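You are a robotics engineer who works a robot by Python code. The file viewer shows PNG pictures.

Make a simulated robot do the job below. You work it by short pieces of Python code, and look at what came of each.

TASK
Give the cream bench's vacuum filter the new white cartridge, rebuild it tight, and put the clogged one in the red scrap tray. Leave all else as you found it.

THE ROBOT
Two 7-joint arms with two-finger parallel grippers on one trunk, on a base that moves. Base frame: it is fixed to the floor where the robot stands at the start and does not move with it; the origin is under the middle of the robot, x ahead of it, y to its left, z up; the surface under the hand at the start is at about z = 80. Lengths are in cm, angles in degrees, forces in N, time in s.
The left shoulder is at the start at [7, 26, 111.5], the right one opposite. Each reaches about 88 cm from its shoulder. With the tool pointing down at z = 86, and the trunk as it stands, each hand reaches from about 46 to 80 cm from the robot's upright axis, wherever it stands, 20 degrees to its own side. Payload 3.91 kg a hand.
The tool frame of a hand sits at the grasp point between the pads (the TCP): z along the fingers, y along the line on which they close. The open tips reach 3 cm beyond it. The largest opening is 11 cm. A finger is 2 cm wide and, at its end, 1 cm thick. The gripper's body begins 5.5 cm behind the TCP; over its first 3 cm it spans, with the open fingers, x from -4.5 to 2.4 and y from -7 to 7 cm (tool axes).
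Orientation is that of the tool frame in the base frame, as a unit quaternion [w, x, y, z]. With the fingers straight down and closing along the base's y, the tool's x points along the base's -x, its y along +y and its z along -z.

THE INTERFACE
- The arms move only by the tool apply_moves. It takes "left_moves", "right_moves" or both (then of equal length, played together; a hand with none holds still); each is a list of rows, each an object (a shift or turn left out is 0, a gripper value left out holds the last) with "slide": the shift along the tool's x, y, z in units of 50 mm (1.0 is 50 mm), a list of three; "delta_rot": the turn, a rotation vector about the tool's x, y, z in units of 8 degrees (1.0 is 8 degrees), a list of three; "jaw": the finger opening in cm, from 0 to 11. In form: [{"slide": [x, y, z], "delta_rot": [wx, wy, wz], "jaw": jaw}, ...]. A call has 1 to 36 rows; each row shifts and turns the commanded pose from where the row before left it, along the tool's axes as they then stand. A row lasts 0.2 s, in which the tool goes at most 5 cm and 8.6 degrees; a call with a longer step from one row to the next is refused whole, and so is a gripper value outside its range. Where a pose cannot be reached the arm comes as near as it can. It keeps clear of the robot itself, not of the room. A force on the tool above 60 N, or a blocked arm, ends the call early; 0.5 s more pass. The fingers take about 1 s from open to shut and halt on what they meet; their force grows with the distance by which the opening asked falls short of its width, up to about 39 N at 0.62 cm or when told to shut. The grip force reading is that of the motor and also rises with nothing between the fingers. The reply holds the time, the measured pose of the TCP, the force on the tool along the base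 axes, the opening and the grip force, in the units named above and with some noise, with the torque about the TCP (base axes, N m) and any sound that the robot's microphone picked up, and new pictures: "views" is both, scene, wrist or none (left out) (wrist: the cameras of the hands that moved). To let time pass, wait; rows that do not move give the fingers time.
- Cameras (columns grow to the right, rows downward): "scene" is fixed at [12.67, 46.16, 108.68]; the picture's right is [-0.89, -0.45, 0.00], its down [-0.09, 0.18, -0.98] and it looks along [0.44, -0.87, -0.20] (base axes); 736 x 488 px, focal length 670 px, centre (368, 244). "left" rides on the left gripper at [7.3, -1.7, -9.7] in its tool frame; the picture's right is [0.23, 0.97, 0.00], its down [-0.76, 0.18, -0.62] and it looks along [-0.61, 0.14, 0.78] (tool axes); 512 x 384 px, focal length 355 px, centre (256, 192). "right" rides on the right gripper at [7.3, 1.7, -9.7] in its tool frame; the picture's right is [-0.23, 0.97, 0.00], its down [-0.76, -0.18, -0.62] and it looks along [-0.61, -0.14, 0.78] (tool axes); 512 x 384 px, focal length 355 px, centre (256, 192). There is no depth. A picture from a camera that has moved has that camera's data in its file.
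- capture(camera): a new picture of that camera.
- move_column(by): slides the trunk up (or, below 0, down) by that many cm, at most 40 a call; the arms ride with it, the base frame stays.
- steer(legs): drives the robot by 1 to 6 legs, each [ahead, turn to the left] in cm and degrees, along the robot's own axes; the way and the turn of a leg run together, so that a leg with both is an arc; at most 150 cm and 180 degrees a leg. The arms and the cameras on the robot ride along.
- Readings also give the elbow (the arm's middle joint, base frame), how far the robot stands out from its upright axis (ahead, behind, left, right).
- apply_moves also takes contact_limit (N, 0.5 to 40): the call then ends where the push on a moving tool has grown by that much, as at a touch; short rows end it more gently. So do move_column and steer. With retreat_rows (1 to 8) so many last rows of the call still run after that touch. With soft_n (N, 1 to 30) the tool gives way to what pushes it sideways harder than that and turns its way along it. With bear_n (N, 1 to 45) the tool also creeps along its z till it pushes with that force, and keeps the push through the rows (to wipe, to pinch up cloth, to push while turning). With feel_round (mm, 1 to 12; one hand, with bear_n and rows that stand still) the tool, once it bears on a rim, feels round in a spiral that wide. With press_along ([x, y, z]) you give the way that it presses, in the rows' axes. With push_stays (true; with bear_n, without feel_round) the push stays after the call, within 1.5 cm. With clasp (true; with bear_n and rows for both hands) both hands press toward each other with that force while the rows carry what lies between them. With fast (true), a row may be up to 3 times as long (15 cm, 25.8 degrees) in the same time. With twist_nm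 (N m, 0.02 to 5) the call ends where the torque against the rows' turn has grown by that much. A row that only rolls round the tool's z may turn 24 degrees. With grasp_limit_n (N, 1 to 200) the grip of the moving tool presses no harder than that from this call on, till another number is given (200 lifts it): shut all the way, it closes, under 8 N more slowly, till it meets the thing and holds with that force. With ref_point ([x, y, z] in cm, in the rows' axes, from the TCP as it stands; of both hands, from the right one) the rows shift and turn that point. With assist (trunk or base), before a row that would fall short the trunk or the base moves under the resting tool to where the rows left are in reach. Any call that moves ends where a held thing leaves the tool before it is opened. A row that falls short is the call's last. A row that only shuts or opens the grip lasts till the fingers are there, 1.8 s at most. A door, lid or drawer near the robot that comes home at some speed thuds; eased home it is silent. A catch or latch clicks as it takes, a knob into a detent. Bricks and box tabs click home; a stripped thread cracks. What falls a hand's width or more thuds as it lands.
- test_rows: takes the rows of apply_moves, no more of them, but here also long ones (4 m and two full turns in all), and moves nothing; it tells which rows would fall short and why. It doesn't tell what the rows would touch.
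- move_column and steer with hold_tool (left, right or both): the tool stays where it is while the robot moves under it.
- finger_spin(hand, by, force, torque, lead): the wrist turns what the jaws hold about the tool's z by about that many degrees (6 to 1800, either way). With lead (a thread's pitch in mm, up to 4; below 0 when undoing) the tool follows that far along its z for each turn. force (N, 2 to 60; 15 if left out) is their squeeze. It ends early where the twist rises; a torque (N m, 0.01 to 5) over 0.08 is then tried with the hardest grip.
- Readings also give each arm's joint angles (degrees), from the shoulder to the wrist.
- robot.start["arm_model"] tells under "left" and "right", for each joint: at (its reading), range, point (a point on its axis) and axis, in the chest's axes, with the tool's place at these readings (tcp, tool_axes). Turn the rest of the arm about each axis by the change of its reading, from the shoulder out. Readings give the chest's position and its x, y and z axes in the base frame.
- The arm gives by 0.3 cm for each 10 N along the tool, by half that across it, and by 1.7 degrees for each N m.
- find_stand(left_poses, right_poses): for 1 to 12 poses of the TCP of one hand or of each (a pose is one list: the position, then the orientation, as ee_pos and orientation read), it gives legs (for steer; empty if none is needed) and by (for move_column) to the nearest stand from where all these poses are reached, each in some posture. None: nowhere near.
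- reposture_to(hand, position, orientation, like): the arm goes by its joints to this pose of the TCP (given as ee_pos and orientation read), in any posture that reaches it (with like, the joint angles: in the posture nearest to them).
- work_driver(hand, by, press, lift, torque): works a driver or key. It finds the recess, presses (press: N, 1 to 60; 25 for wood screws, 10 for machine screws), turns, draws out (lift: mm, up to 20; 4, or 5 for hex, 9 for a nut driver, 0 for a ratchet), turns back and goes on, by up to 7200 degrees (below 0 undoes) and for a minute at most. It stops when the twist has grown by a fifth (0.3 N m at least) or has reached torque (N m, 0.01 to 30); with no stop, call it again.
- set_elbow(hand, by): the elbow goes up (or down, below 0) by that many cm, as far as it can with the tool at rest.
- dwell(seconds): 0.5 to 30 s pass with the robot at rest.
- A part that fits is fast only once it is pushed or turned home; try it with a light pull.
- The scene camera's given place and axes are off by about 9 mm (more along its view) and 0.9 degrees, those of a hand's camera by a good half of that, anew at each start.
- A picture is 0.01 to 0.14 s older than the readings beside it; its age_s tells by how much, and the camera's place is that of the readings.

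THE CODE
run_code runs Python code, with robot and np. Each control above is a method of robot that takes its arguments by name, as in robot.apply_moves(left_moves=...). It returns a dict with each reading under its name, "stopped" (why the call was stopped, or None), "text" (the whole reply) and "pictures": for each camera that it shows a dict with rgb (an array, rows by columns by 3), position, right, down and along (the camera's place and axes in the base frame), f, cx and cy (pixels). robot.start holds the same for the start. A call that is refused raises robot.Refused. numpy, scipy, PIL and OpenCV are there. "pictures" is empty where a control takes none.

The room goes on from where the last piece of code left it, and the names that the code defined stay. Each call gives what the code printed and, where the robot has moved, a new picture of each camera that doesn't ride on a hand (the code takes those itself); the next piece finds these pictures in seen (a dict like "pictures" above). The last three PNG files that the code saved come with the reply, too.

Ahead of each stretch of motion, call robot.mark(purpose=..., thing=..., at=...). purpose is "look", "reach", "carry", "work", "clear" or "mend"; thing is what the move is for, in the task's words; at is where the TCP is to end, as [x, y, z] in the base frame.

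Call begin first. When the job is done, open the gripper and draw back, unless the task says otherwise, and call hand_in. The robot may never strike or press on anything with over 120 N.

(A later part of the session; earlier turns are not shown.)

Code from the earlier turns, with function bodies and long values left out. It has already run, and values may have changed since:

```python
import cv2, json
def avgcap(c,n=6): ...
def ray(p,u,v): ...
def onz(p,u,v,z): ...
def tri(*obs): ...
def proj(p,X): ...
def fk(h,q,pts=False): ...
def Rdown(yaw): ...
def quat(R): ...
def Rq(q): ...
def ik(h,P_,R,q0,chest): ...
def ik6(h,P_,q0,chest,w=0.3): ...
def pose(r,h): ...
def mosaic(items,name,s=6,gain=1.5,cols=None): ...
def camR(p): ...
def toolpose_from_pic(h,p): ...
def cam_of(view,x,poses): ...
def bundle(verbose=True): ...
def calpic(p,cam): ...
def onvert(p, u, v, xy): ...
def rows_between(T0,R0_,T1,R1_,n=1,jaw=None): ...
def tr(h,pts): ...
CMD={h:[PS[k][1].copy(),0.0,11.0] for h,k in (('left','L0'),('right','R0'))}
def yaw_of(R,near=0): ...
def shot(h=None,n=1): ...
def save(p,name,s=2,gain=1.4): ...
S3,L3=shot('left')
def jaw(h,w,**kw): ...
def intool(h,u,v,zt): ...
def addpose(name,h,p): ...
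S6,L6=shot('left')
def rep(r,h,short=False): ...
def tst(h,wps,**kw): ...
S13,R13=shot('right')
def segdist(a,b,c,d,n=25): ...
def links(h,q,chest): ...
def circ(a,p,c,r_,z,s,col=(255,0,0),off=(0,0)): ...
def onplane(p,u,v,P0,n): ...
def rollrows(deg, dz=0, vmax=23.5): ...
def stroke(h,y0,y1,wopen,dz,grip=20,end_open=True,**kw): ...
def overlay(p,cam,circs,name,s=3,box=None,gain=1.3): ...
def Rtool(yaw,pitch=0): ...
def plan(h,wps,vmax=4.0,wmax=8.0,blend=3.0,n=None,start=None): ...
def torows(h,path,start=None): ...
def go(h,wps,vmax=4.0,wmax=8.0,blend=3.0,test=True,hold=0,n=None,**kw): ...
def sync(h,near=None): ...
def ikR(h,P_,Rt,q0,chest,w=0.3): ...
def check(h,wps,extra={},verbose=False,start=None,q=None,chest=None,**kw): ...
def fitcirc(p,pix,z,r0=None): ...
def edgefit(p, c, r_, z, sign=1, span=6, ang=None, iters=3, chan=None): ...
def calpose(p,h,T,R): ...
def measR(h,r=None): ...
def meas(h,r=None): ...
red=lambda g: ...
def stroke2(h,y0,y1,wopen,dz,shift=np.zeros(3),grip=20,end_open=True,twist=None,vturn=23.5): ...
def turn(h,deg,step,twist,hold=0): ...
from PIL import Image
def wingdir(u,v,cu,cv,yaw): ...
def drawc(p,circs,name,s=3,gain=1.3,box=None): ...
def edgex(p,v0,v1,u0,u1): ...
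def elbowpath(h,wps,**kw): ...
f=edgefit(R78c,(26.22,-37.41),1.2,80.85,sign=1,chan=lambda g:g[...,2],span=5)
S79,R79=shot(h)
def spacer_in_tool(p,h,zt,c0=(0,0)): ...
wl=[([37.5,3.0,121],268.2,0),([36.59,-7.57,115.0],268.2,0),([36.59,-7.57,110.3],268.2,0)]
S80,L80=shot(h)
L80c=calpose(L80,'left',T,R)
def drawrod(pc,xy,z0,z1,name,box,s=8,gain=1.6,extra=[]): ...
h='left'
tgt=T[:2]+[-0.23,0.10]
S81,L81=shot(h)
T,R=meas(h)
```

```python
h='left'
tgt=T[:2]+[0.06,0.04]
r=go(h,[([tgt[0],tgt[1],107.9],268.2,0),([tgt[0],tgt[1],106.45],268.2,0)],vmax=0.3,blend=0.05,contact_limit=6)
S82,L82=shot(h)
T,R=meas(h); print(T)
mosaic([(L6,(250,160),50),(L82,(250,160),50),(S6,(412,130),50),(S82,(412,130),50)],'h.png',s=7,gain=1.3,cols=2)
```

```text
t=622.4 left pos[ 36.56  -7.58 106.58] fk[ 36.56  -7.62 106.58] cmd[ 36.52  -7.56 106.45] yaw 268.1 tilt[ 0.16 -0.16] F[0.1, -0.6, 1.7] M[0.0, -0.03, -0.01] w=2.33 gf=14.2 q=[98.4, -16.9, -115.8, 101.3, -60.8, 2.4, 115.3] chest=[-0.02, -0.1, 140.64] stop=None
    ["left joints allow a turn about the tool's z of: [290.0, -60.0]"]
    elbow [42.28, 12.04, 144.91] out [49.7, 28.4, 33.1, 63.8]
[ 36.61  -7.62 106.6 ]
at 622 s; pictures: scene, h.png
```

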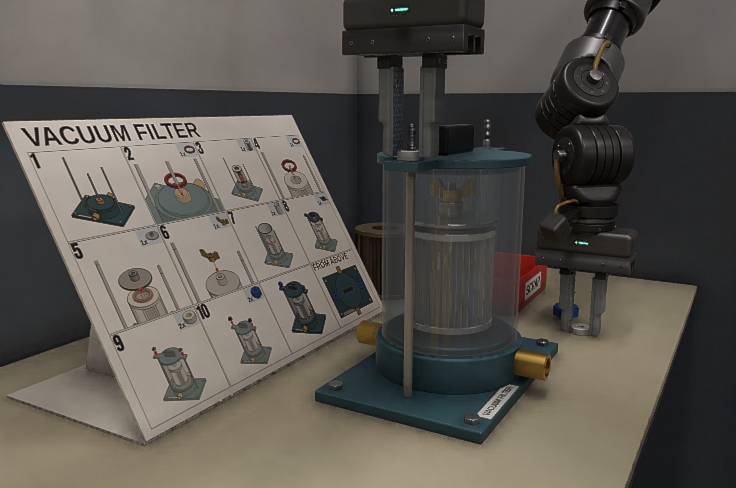

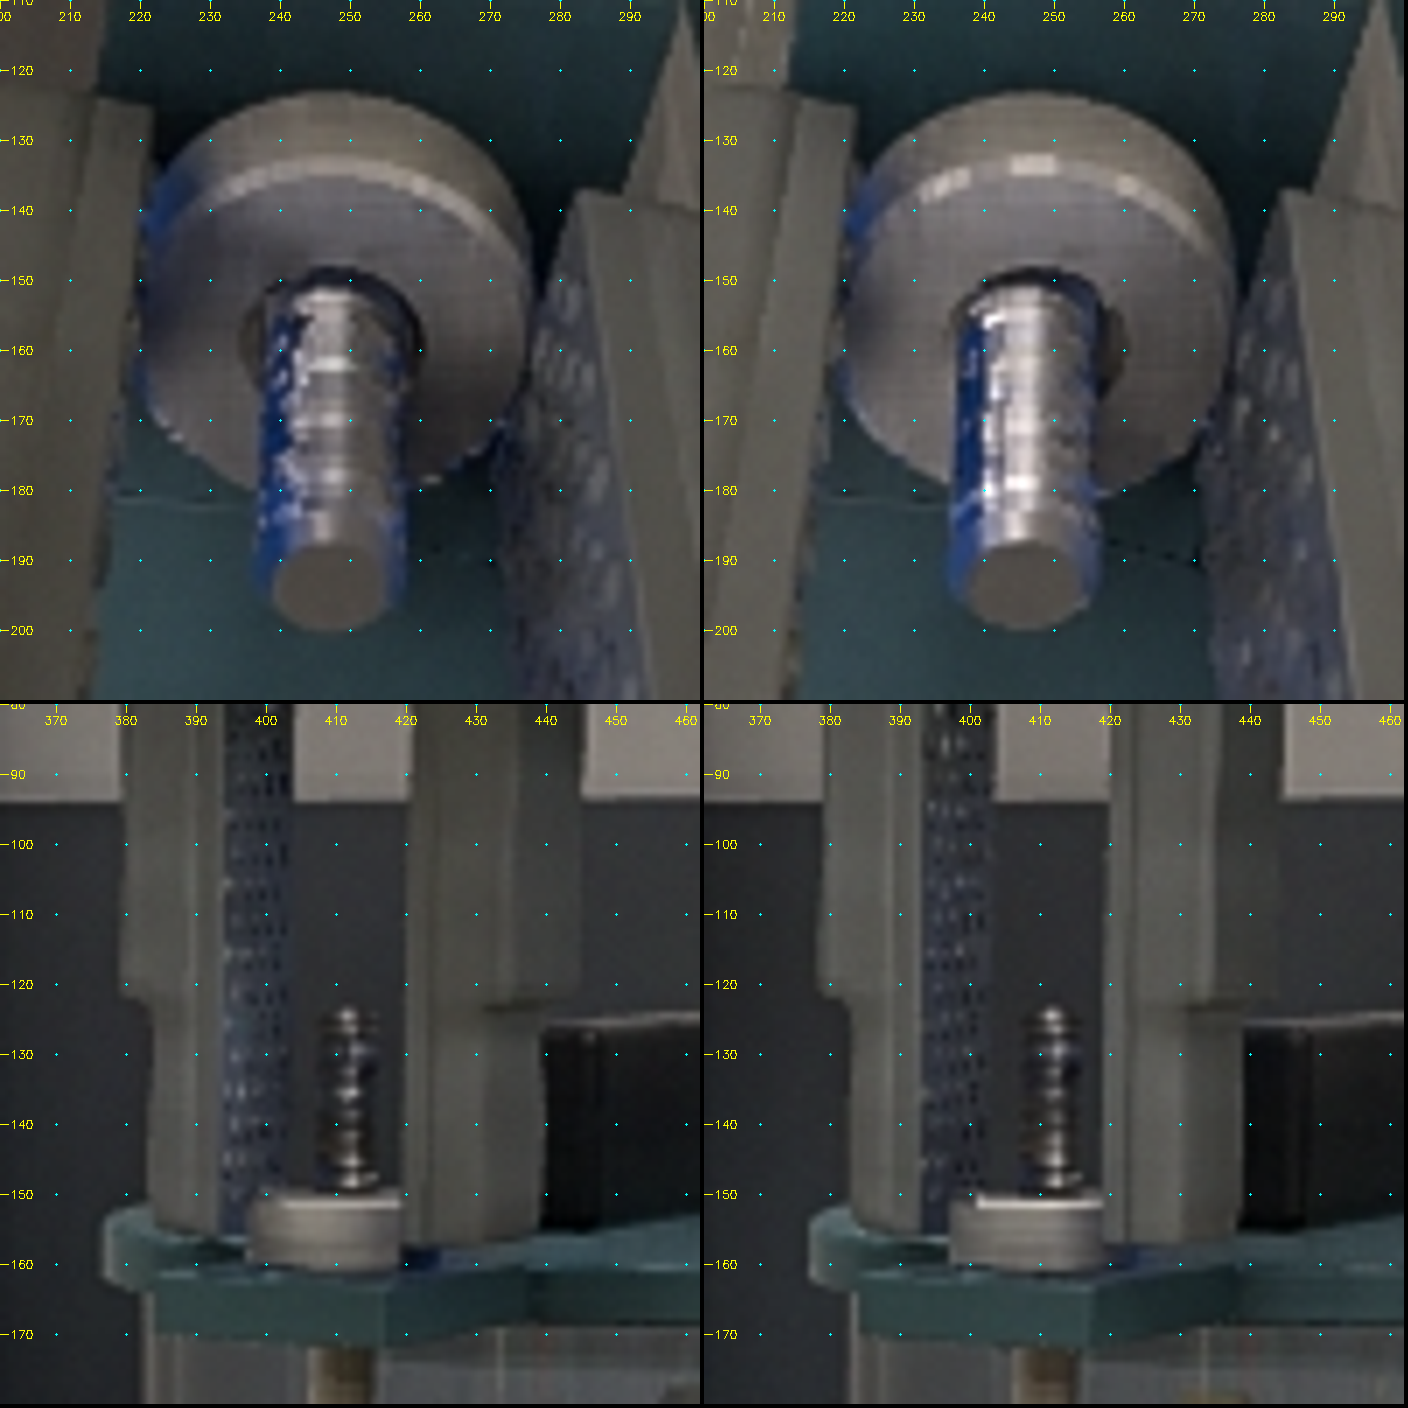

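```python
h='left'
robot.mark(purpose='clear',thing='left white spacer',at=[36.6,-7.6,111.5])
jaw(h,4.0)
CMD[h][0]=np.array([36.55,-7.6,106.47])
robot.mark(purpose='reach',thing='left blue knob',at=[39.02,15.97,83.6])
wl=[([36.55,-7.6,112.0],268.2,4.0),([38.5,11,110],268,5),([39.02,15.97,97],268,5),([39.02,15.97,86.3],268,5)]
check(h,wl,blend=[2.2,6,5])
r=go(h,wl,blend=[2.2,6,5])
S83,L83=shot(h)
T,R=meas(h); print(T)
L83c=calpose(L83,h,T,R)
f=edgefit(L83c,(39.02,15.97),0.45,82.0,sign=-1,span=4); print(f)
blue=lambda g:g[...,2]-g[...,0]+128
f2=edgefit(L83c,(39.02,15.97),1.65,81.9,sign=1,chan=blue,span=5); print(f2)
drawrod(L83c,f[0][:2],82.0,82.0,'h.png',(190,60,310,190),gain=1.1,extra=[((f[0][0],f[0][1],81.9,1.7),(255,255,0))])
```

```text
t=623.4 left pos[ 36.47  -7.51 106.53] fk[ 36.48  -7.61 106.47] cmd[ 36.52  -7.56 106.45] yaw 268.2 tilt[ 0.4  -0.09] F[-0.2, -0.7, 0.5] M[0.01, -0.01, 0.02] w=4.03 gf=0.1 q=[98.3, -16.9, -115.9, 101.5, -60.7, 2.1, 115.4] chest=[-0.02, -0.12, 140.63] stop=None
    ['left_mean force: [0.18, -0.14, 1.86]', 'right_mean force: [-0.01, 0.22, 0.62]', "left joints allow a turn about the tool's z of: [290.0, -60.0]"]
    elbow [42.34, 12.12, 144.53] out [49.7, 28.4, 33.1, 63.8]
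elbow y min 0 joint margin 7 err 0.01 end q [  63.   22. -111.   97.  -62.  -28.   70.] {}
t=626.6 left pos[38.96 15.93 86.22] fk[38.96 16.02 86.15] cmd[39.02 15.97 86.3 ] yaw 268.1 tilt[ 0.16 -0.  ] F[-0.2, 0.1, 0.4] M[0.01, -0.02, -0.02] w=5.04 gf=0.0 q=[70.4, 17.5, -125.0, 97.9, -51.1, -24.0, 76.1] chest=[-0.01, 0.05, 140.83] stop=None
    ["left joints allow a turn about the tool's z of: [250.0, -110.0]"]
    elbow [41.12, 34.98, 126.99] out [48.0, 28.4, 42.5, 63.7]
[39.   15.95 86.2 ]
(array([38.86, 16.15,  0.43]), 68, np.float64(0.018724163699336133))
(array([38.91, 16.15,  1.62]), 71, np.float64(0.051038223354356926))
at 627 s; pictures: scene, h.png
```

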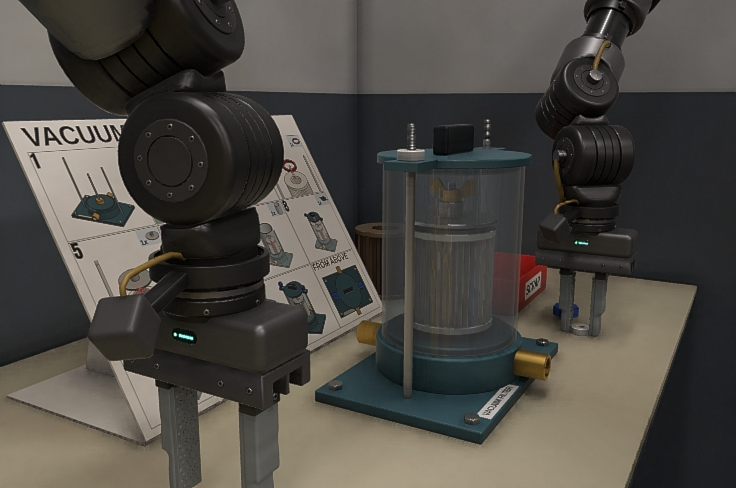

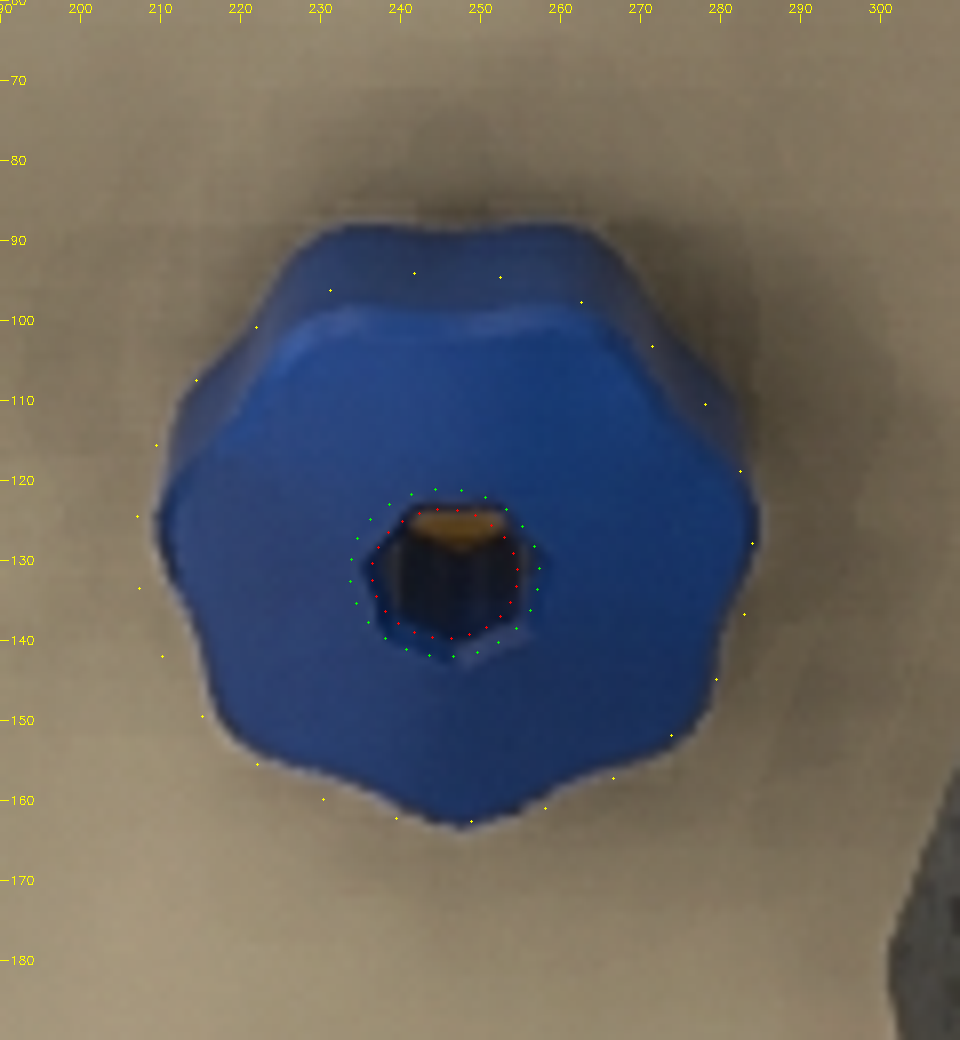

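```python
h='left'
CMD[h][0]=T.copy()
r=go(h,[([38.93,16.14,83.55],268,4.4)],vmax=1.5)
r=jaw(h,0.0,grasp_limit_n=20)
S84,L84=shot(h); TLk,_=meas(h); print(TLk)
h='right'
robot.mark(purpose='carry',thing='right white spacer',at=[35.8,-26.45,106.55])
sync(h)
wps=[([26.3,-37.35,94],267.7,0),([34.5,-36.0,111.5],267.9,0),([35.82,-26.43,112.3],268,0),([35.82,-26.43,110.2],268,0)]
check(h,wps,blend=[4,4,1.5])
r=go(h,wps,blend=[4,4,1.5],grasp_limit_n=15)
S85,R85=shot(h)
T,R=meas(h); print(T)
R85c=calpose(R85,h,T,R)
drawrod(R85c,(35.84,-26.43),103.32,106.45,'h.png',(190,60,310,190))
mosaic([(S13,(487,125),35),(S85,(487,125),35),(L84,(248,160),50)],'s.png',s=6,gain=1.3)
```

```text
t=628.3 left pos[38.99 16.26 83.57] fk[38.98 16.24 83.63] cmd[38.93 16.14 83.55] yaw 268.1 tilt[-0.   -0.16] F[-0.4, -0.1, -0.7] M[-0.01, -0.01, 0.01] w=4.53 gf=0.1 q=[67.0, 17.5, -124.4, 93.3, -49.2, -24.2, 71.8] chest=[-0.01, 0.06, 140.78] stop=None
    ["left joints allow a turn about the tool's z of: [250.0, -110.0]"]
    elbow [40.18, 35.0, 124.91] out [48.1, 28.4, 42.7, 63.8]
t=629.1 left pos[39.03 16.23 83.55] fk[39.01 16.25 83.61] cmd[38.93 16.14 83.55] yaw 268.1 tilt[0. 0.] F[0.1, 0.6, 0.6] M[0.03, 0.01, 0.01] w=3.34 gf=18.8 q=[67.0, 17.5, -124.4, 93.2, -49.2, -24.1, 71.8] chest=[-0.01, 0.05, 140.78] stop=None
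    ['left_mean force: [-0.16, 0.21, 0.33]', 'right_mean force: [0.19, 0.16, 0.03]', "left joints allow a turn about the tool's z of: [250.0, -110.0]"]
    elbow [40.57, 34.89, 124.55] out [48.1, 28.4, 42.7, 63.8]
[39.09 16.22 83.57]
sync right [ 26.26 -37.28  83.13] 267.7 [-0.11  0.11 -0.  ]
elbow y min -59.0 joint margin 3 err 0.01 end q [ 104.   39. -123.  139.  -66.  -10.  -83.] {('cam', 'rodR'): (3.8, [28.0, -37.0, 98.0]), ('cam', 'tube'): (4.9, [26.0, -37.0, 84.0])}
t=632.3 right pos[ 35.81 -26.45 110.25] fk[ 35.78 -26.41 110.23] cmd[ 35.82 -26.43 110.2 ] yaw 267.7 tilt[-0.08 -0.08] F[0.1, 0.1, -0.4] M[-0.01, 0.04, -0.05] w=2.31 gf=12.8 q=[99.8, 40.3, -116.0, 139.1, -71.4, -9.5, -82.1] chest=[-0.02, 0.06, 140.85] stop=None
    ["right joints allow a turn about the tool's z of: [250.0, -90.0]"]
    elbow [37.22, -48.27, 144.85] out [48.1, 28.4, 42.7, 56.0]
[ 35.9  -26.49 110.22]
at 632 s; pictures: scene, h.png, s.png
```

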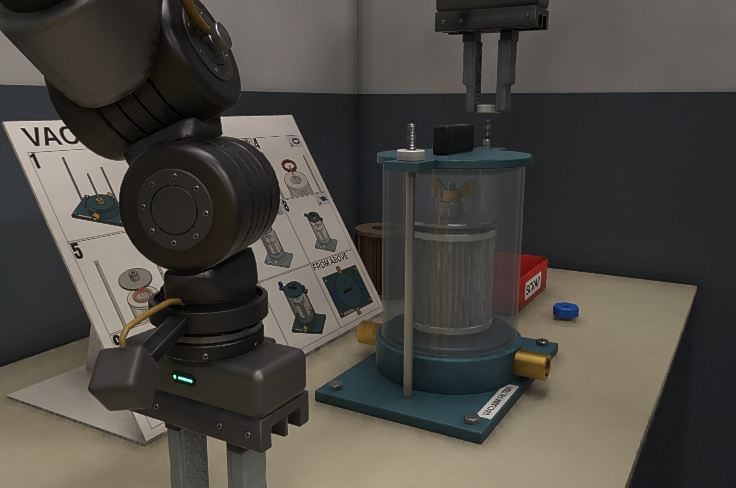

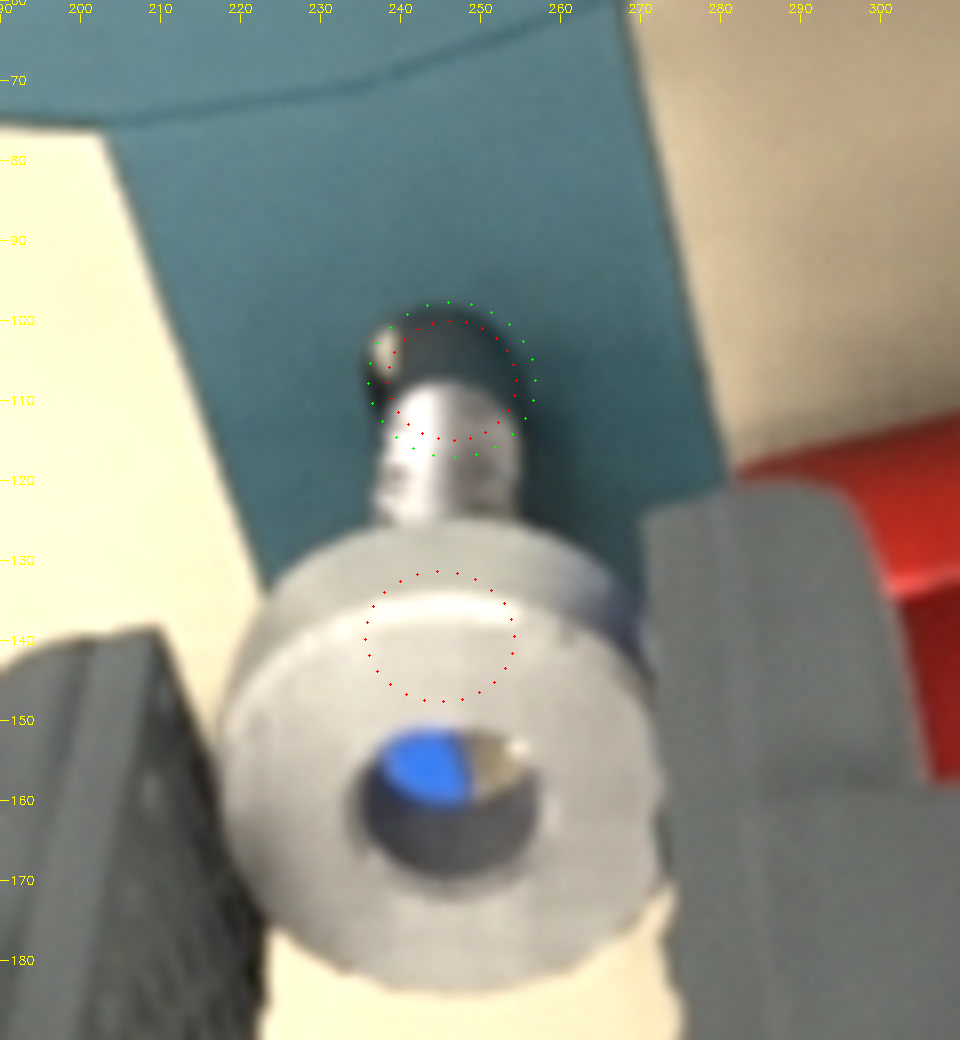

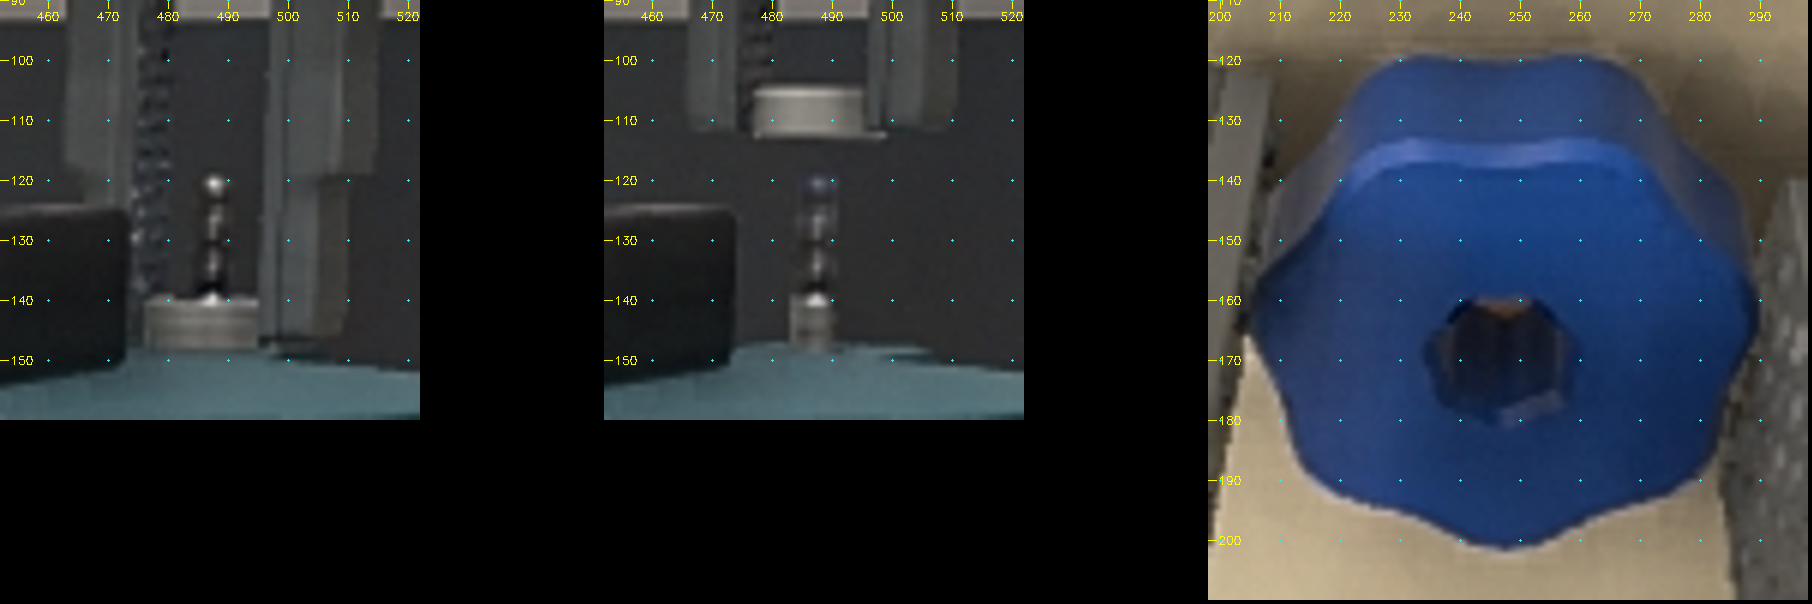

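```python
h='right'
CMD[h][0]=T.copy()
tgt=T[:2]+[-0.04,0.08]
r=go(h,[([tgt[0],tgt[1],110.0],268,0),([tgt[0],tgt[1],106.4],268,0)],vmax=0.35,blend=0.08,contact_limit=6)
S86,R86=shot(h)
T,R=meas(h); print(T)
mosaic([(R13,(250,160),50),(R86,(250,160),50),(S13,(487,130),50),(S86,(487,130),50)],'h.png',s=7,gain=1.3,cols=2)
```

```text
t=635.2 right pos[ 35.8  -26.28 106.41] fk[ 35.75 -26.15 106.41] cmd[ 35.86 -26.41 106.4 ] yaw 267.7 tilt[-0.08 -0.08] F[-0.9, -0.6, 0.6] M[0.0, -0.04, 0.03] w=2.31 gf=13.2 q=[93.5, 39.5, -117.1, 135.4, -70.1, -15.3, -85.2] chest=[-0.02, 0.06, 140.85] stop=None
    ["right joints allow a turn about the tool's z of: [250.0, -80.0]"]
    elbow [37.9, -48.0, 141.53] out [48.1, 28.4, 42.7, 55.7]
[ 35.83 -26.3  106.39]
at 635 s; pictures: scene, h.png
```

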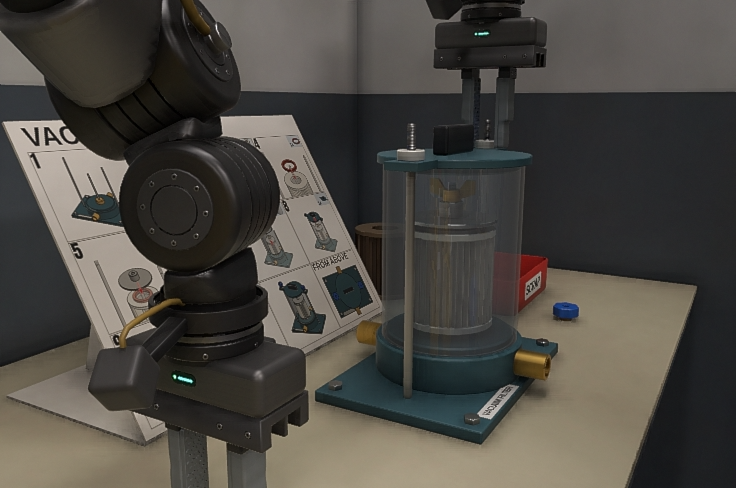

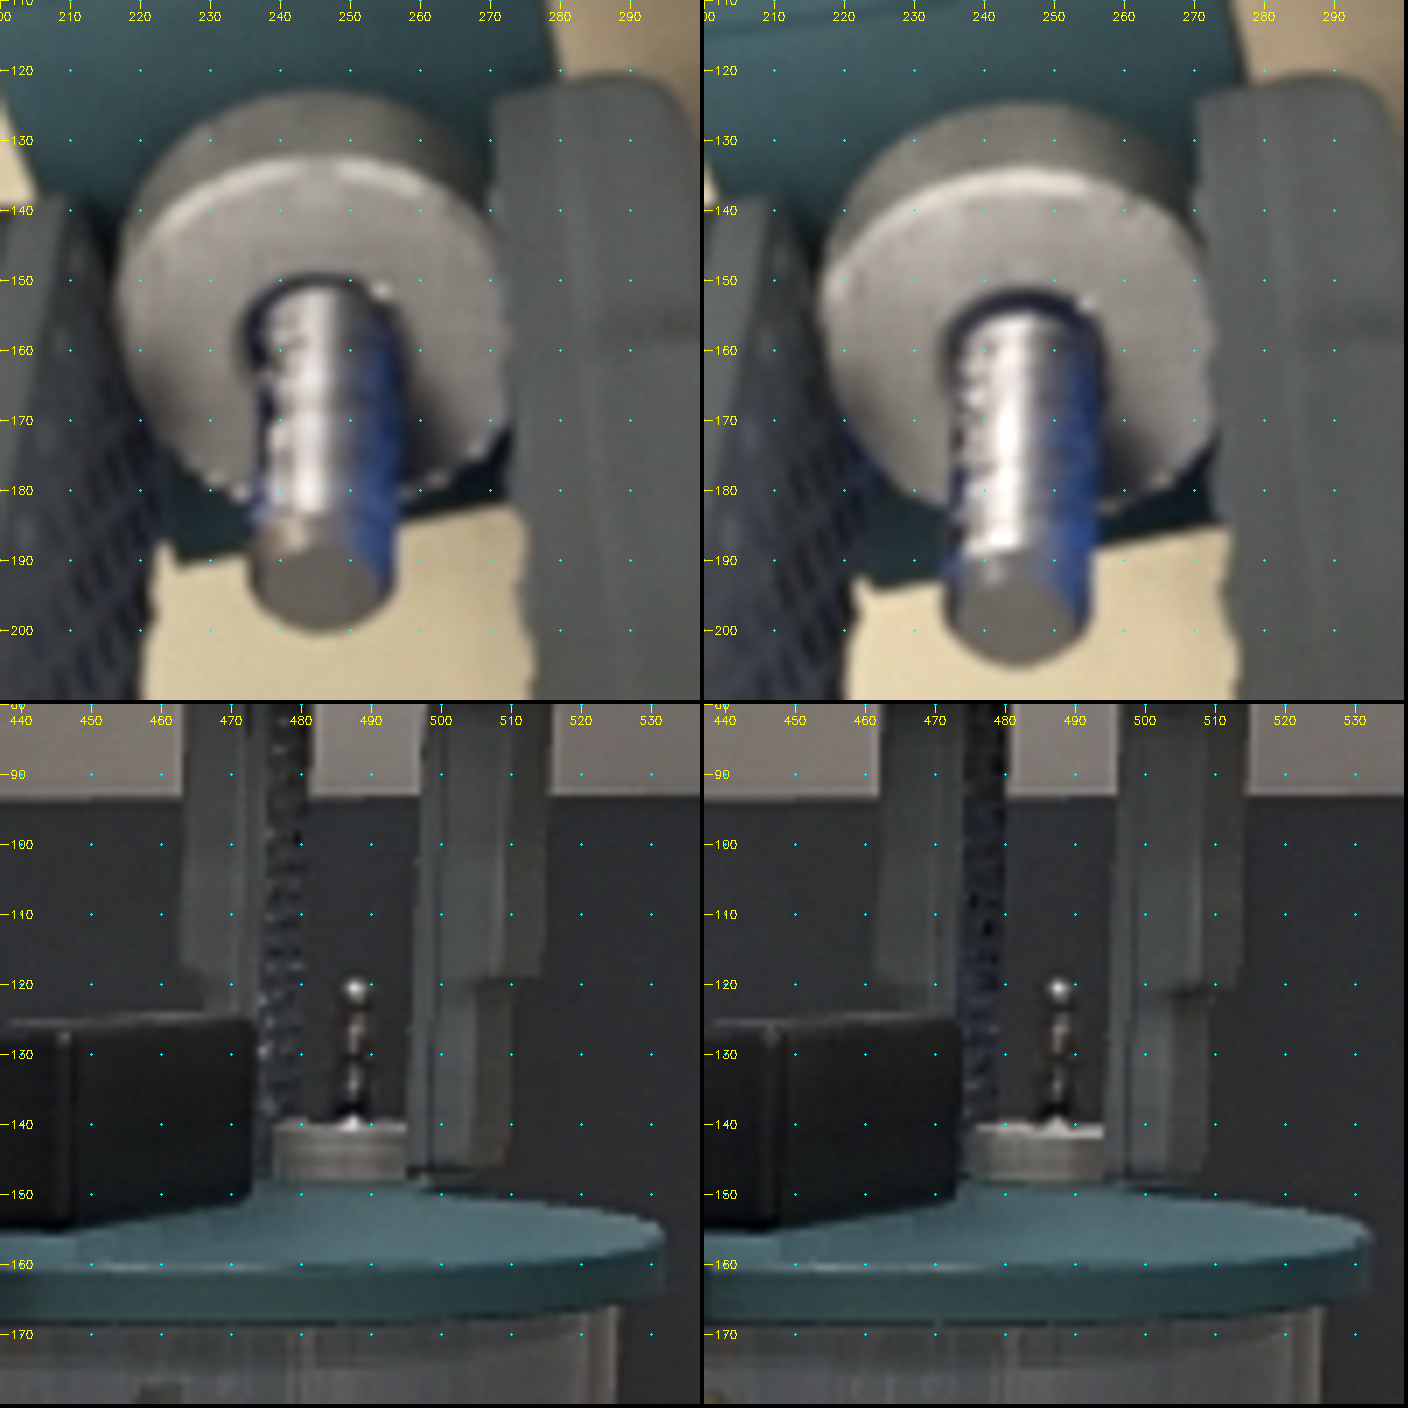

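```python
h='right'
robot.mark(purpose='clear',thing='right white spacer',at=[35.83,-26.35,111.3])
jaw(h,4.0)
CMD[h][0]=np.array([35.83,-26.35,106.4])
robot.mark(purpose='reach',thing='right blue knob',at=[29.08,-41.97,83.3])
wps=[([35.83,-26.35,111.5],268,4.0),([35.0,-38.5,110],268.2,5),([29.08,-41.97,95],268.2,5),([29.08,-41.97,86.2],268.2,5)]
check(h,wps,blend=[1.8,4,4])
elbowpath(h,wps,blend=[1.8,4,4])
```

```text
t=636.0 right pos[ 35.82 -26.28 106.39] fk[ 35.77 -26.24 106.4 ] cmd[ 35.86 -26.41 106.4 ] yaw 268.1 tilt[-0.08 -0.08] F[0.1, -0.3, 0.0] M[0.01, 0.01, 0.0] w=4.02 gf=0.1 q=[93.5, 39.6, -117.1, 135.4, -70.2, -15.3, -85.5] chest=[-0.01, 0.06, 140.84] stop=None
    ['left_mean force: [0.11, -0.01, -0.06]', 'right_mean force: [-0.03, -0.13, 0.44]', "right joints allow a turn about the tool's z of: [250.0, -80.0]"]
    elbow [38.26, -47.96, 141.29] out [48.1, 28.4, 42.7, 55.7]
elbow y min -60.7 joint margin 4 err 0.01 end q [  35.   65.  -83.  108.  -51.  -32. -149.] {}
[ 36. -26. 108. 268.] [  99.   38. -123.  137.  -66.  -14.  -85.] 0.01 [ 38.1 -47.4 144.1]
[ 36. -26. 110. 268.] [ 104.   38. -123.  139.  -66.  -10.  -83.] 0.01 [ 37.7 -47.4 146.7]
[ 36. -29. 111. 268.] [ 106.   45. -124.  140.  -67.   -9.  -88.] 0.01 [ 35.  -50.7 147.3]
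[ 35. -33. 111. 268.] [ 106.   52. -124.  138.  -68.   -9.  -97.] 0.01 [ 31.6 -54.3 146.2]
[ 35. -37. 110. 268.] [ 105.   60. -124.  136.  -70.   -9. -106.] 0.01 [ 27.9 -57.3 144.8]
[ 34. -39. 107. 268.] [  99.   65. -121.  134.  -70.  -13. -113.] 0.01 [ 25.3 -59.1 142.1]
[ 33. -40. 104. 268.] [  89.   68. -117.  132.  -69.  -18. -117.] 0.01 [ 23.9 -59.8 139.2]
[ 31. -41. 101. 268.] [  78.   70. -111.  129.  -67.  -23. -123.] 0.0 [ 22.3 -60.4 136.4]
[ 30. -41.  97. 268.] [  65.   71. -103.  125.  -63.  -27. -129.] 0.0 [ 20.6 -60.7 133.9]
[ 29. -42.  94. 268.] [  53.   70.  -96.  120.  -59.  -30. -136.] 0.0 [ 19.3 -60.5 131.3]
[ 29. -42.  90. 268.] [  43.   68.  -89.  114.  -55.  -31. -142.] 0.0 [ 18.7 -59.9 128.5]
[ 29. -42.  87. 268.] [  38.   66.  -85.  110.  -52.  -32. -146.] 0.0 [ 18.2 -59.3 126.7]
[ 29. -42.  86. 268.] [  35.   65.  -83.  108.  -51.  -32. -149.] 0.0 [ 18.  -59.  125.7]
at 636 s; pictures: scene
```

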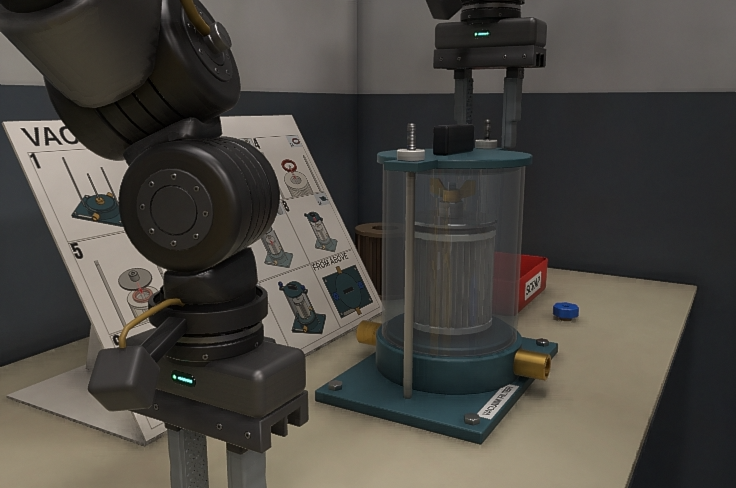

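```python
h='right'
wps=[([35.83,-26.35,111.5],268,4.0),([34.5,-37.0,110],268.2,5),([29.0,-39.5,96],268.2,5),([29.08,-41.97,89],268.2,5),([29.08,-41.97,86.2],268.2,5)]
check(h,wps,blend=[1.8,4,4,1.4])
r=go(h,wps,blend=[1.8,4,4,1.4])
S87,R87=shot(h)
TR_,R=meas(h); print(TR_)
R87c=calpose(R87,h,TR_,R)
fR=edgefit(R87c,(29.08,-41.97),0.45,82.0,sign=-1,span=4); print(fR)
fR2=edgefit(R87c,(29.08,-41.97),1.65,81.9,sign=1,chan=blue,span=5); print(fR2)
drawrod(R87c,fR[0][:2],82.0,82.0,'s.png',(190,60,310,190),gain=1.1,extra=[((fR[0][0],fR[0][1],81.9,1.7),(255,255,0))])
h='left'
robot.mark(purpose='carry',thing='left blue knob',at=[36.57,-7.65,108.2])
CMD[h][0]=TLk.copy()
pc=calpose(L84,'left',np.array([0,0,1.57]),Rdown(268.0))
offKL=edgefit(pc,(0,0),0.45,0,sign=-1,span=3)[0]; offKL2=edgefit(pc,(0,0),1.65,-0.1,sign=1,chan=blue,span=4,ang=np.arange(-160,-20,4))[0]; print(offKL,offKL2)
tg=np.array([36.57,-7.63])-offKL[:2]
wl=[([39.0,16.2,98],268,0),([38.0,8,112.5],268,0),([tg[0],tg[1],113],268,0),([tg[0],tg[1],110.6],268,0)]
check(h,wl,blend=[5,5,1.5])
r=go(h,wl,blend=[5,5,1.5],grasp_limit_n=20)
S88,L88=shot(h)
T,R=meas(h); print(T)
L88c=calpose(L88,h,T,R)
drawrod(L88c,(36.57,-7.65),104.2,106.45,'h.png',(190,60,310,210),s=7)
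mosaic([(S88,(412,115),40)],'s2.png',s=10,gain=1.6)
```

```text
elbow y min -59.9 joint margin 4 err 0.01 end q [  35.   65.  -83.  108.  -51.  -32. -149.] {('cam', 'rodR'): (3.9, [30.0, -39.0, 98.0])}
t=638.9 right pos[ 28.92 -42.02  86.02] fk[ 28.9  -41.96  86.07] cmd[ 29.08 -41.97  86.2 ] yaw 268.1 tilt[0. 0.] F[-0.4, -0.1, -0.7] M[0.02, -0.01, -0.02] w=5.04 gf=0.1 q=[62.6, 61.9, -123.5, 109.7, -36.2, -28.9, -140.9] chest=[0.08, -0.1, 140.53] stop=None
    ["right joints allow a turn about the tool's z of: [320.0, -30.0]"]
    elbow [24.03, -58.4, 129.51] out [48.1, 28.4, 42.7, 66.2]
[ 28.93 -42.    86.03]
(array([ 29.1 , -41.97,   0.44]), 64, np.float64(0.021797209540280305))
(array([ 29.08, -42.04,   1.57]), 71, np.float64(0.05005755878308937))
[-0.11 -0.01  0.43] [0.02 0.01 1.57]
elbow y min 0 joint margin 8 err 0.01 end q [ 102.  -15. -110.  104.  -65.    6.  116.] {}
t=642.3 left pos[ 36.75  -7.55 110.71] fk[ 36.7   -7.39 110.73] cmd[ 36.68  -7.62 110.6 ] yaw 268.1 tilt[-0.   -0.16] F[0.0, 0.5, 0.3] M[-0.02, 0.02, 0.02] w=3.34 gf=18.4 q=[99.6, -14.5, -107.9, 103.3, -68.2, 4.4, 115.3] chest=[0.08, 0.07, 140.77] stop=None
    ["left joints allow a turn about the tool's z of: [190.0, -60.0]"]
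    elbow [42.69, 13.91, 145.99] out [50.0, 28.4, 33.0, 66.1]
[ 36.77  -7.44 110.71]
at 642 s; pictures: scene, s.png, h.png, s2.png
```

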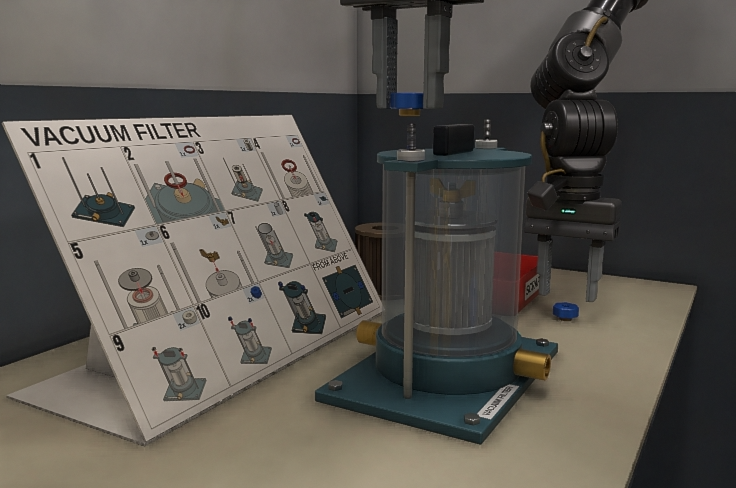

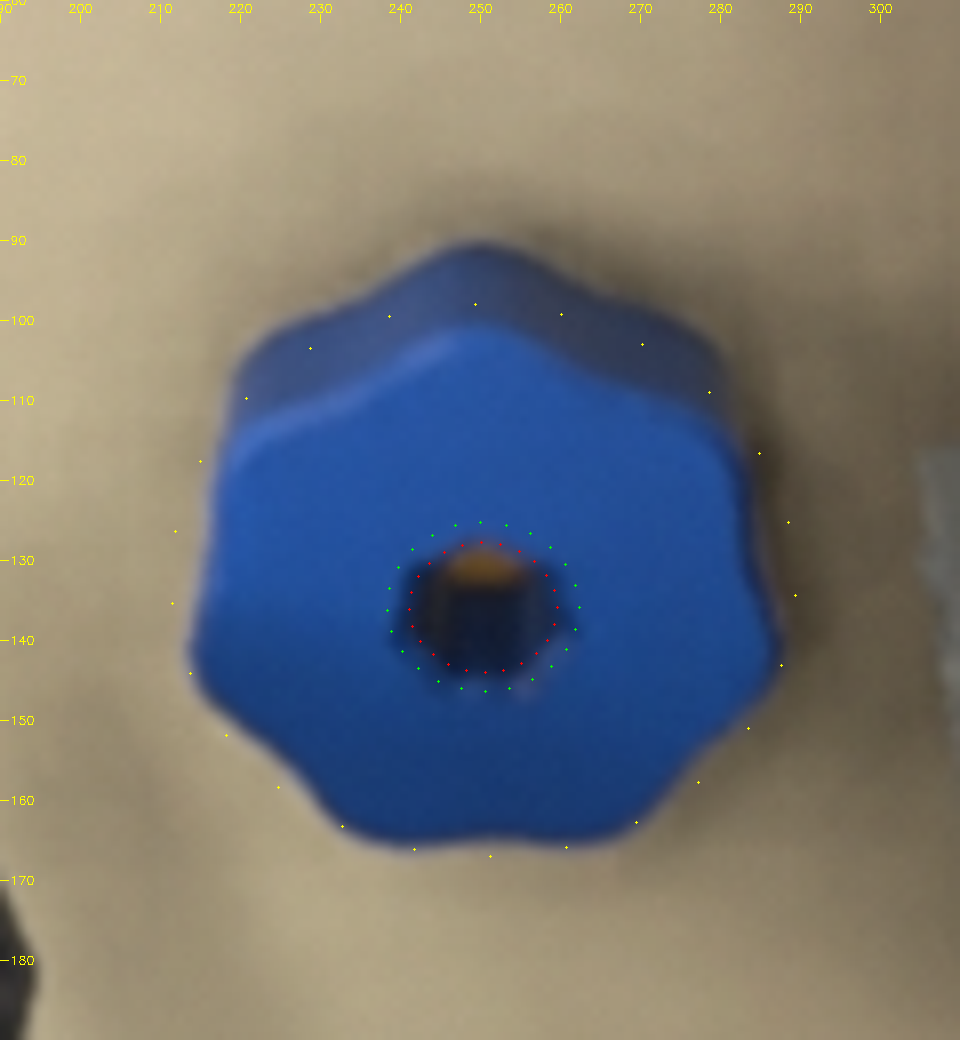

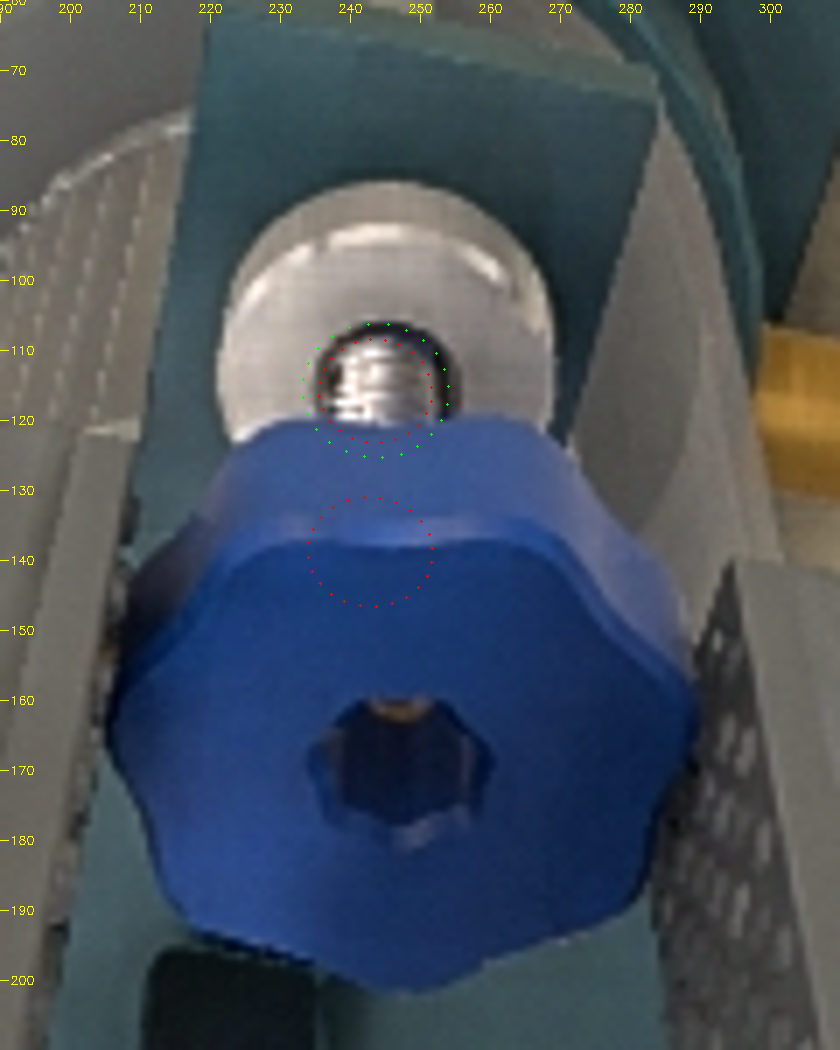

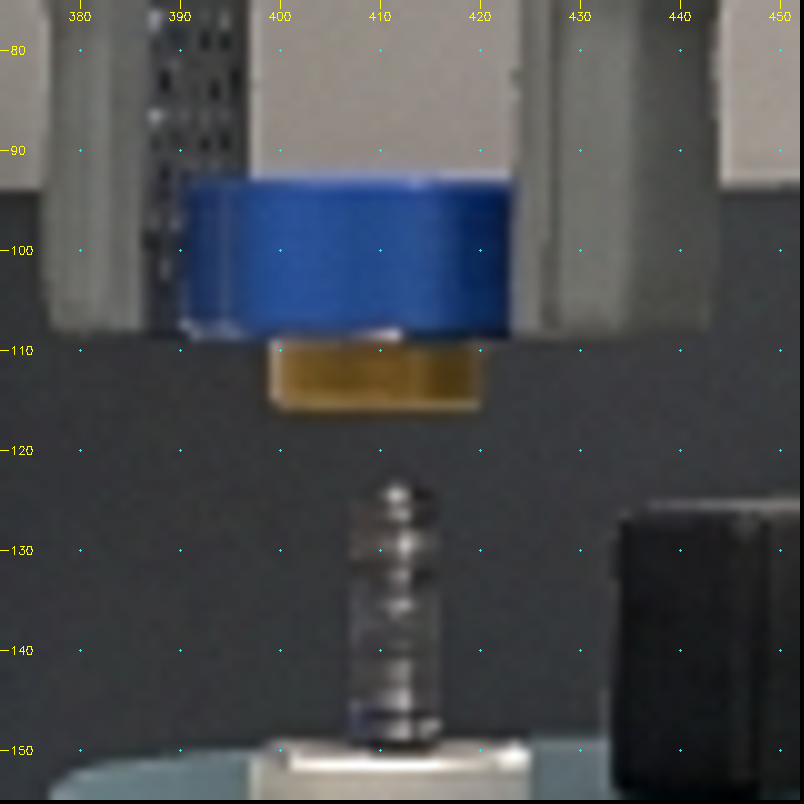

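```python
h='left'
CMD[h][0]=T.copy()
print(intool('left',247.3,170,1.57))
tgt=T[:2]+[-0.15,-0.18]
r=go(h,[([tgt[0],tgt[1],110.4],268,0),([tgt[0],tgt[1],107.8],268,0)],vmax=0.3,blend=0.08,contact_limit=5)
S89,L89=shot(h)
T,R=meas(h); print(T)
mosaic([(L3,(250,160),50),(L89,(250,160),50),(S3,(412,130),50),(S89,(412,130),50)],'h.png',s=7,gain=1.3,cols=2)
```

```text
[ 0.02 -0.02  1.57]
t=643.8 left pos[ 36.36  -7.77 110.05] fk[ 36.38  -7.76 110.06] cmd[ 36.62  -7.62 107.8 ] yaw 268.1 tilt[0. 0.] F[-0.2, 0.2, 0.9] M[-0.05, 0.01, 0.0] w=3.34 gf=18.6 q=[98.7, -15.0, -108.3, 103.0, -68.1, 3.6, 115.5] chest=[0.07, -0.1, 140.76] stop=stopped in row 5 (left hand): the force on the tool changed by as much as was asked; the commanded pose now lies on the row's line, as far along as the tool got
    ["left joints allow a turn about the tool's z of: [190.0, -60.0]", "stopped in row 5 (left hand): the force on the tool changed by as much as was asked; the commanded pose now lies on the row's line, as far along as the tool got"]
    elbow [42.44, 13.53, 145.48] out [50.0, 28.4, 32.9, 66.2]
sync left [ 36.47  -7.76 110.06] 268.1 [-0.05 -0.08  0.  ]
[ 36.47  -7.76 110.06]
at 644 s; pictures: scene, h.png
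```

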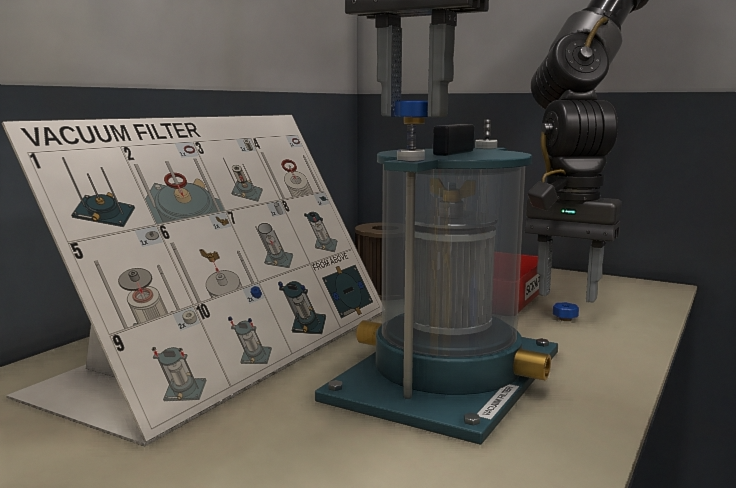

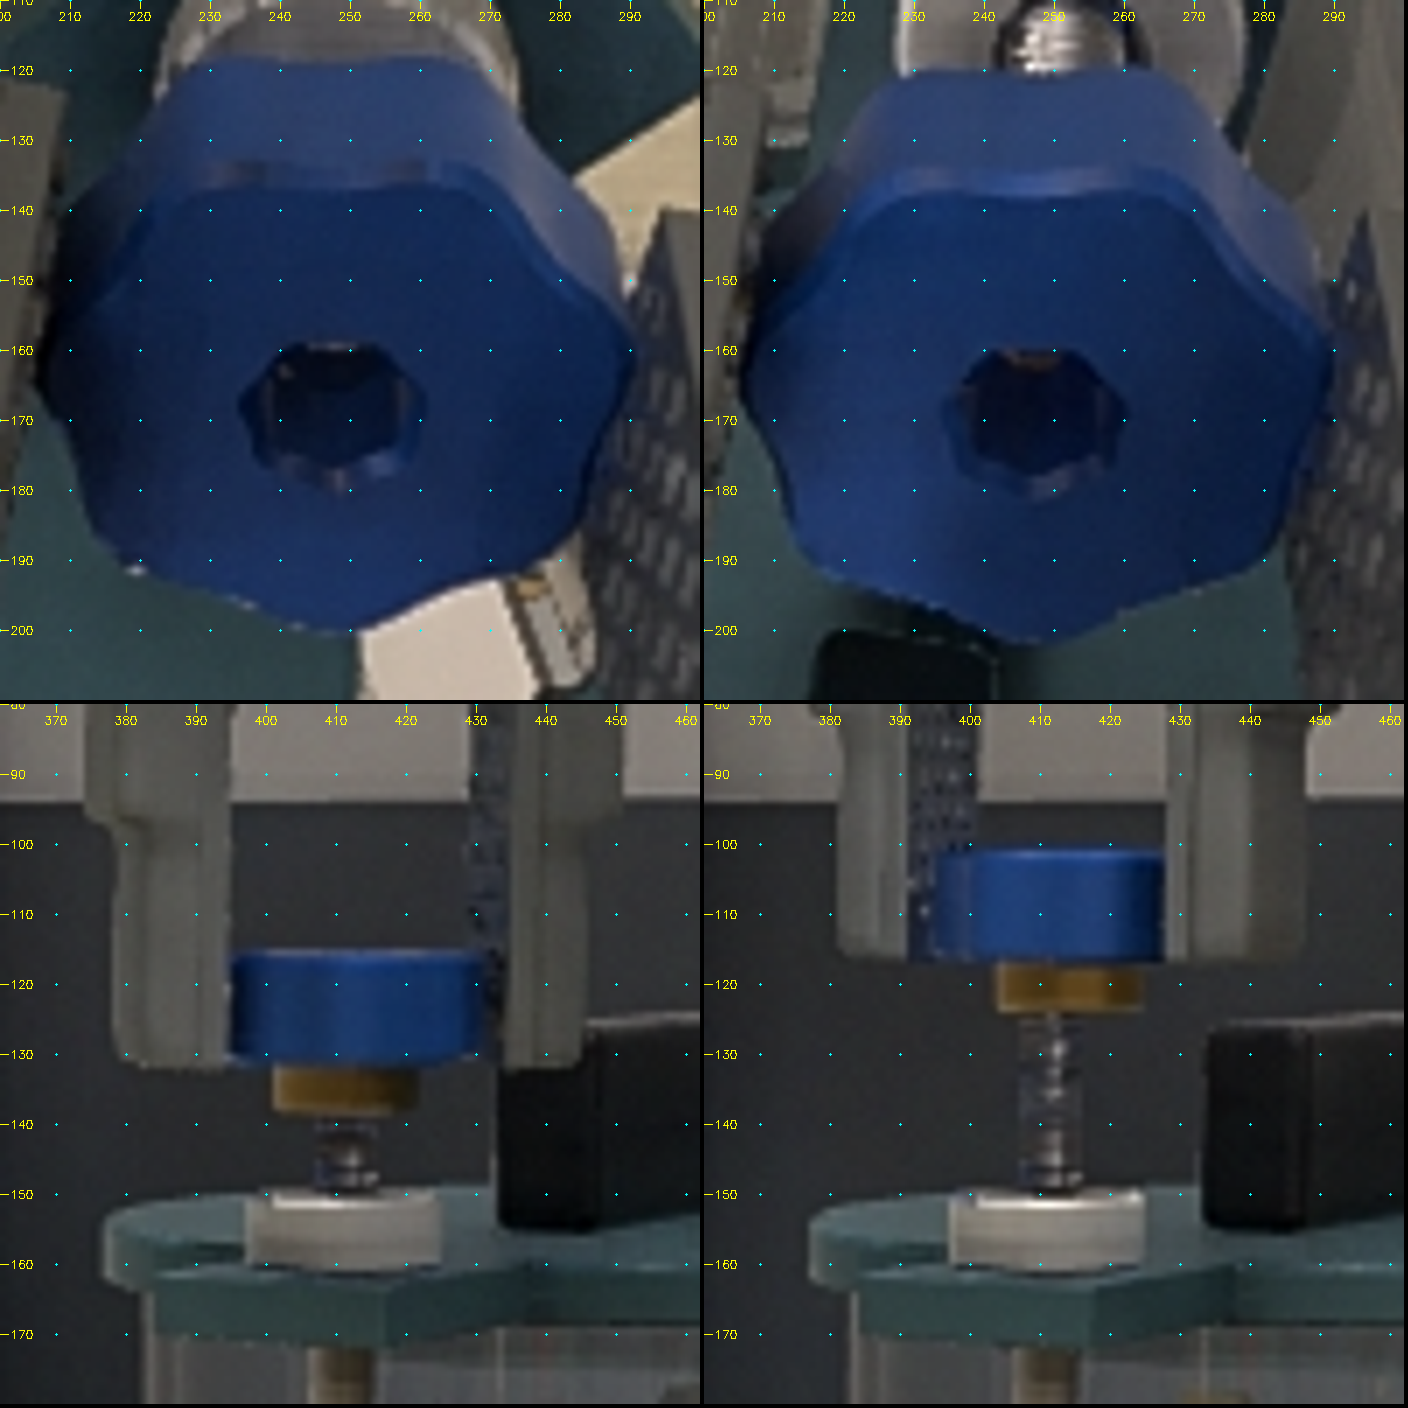

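```python
L89c=calpose(L89,'left',T,R)
drawrod(L89c,(36.60,-7.65),104.2,106.45,'h.png',(190,60,310,210),s=7,extra=[((36.63,-7.62,104.2,1.2),(255,255,0))])
for nm,pc,TT in [('88',L88c,np.array([36.77,-7.44])),('89',L89c,T[:2])]:
    ff=edgefit(pc,(36.63,-7.62),0.52,104.2,sign=-1,span=2,ang=np.arange(0,181,5)); print(nm,ff, ff[0][:2]-TT)
```

```text
88 (array([36.65, -7.63,  0.53]), 36, np.float64(0.004819440173611189)) [-0.12 -0.19]
89 (array([36.66, -7.69,  0.54]), 36, np.float64(0.005114631748085963)) [0.19 0.06]
at 644 s; pictures: h.png
```

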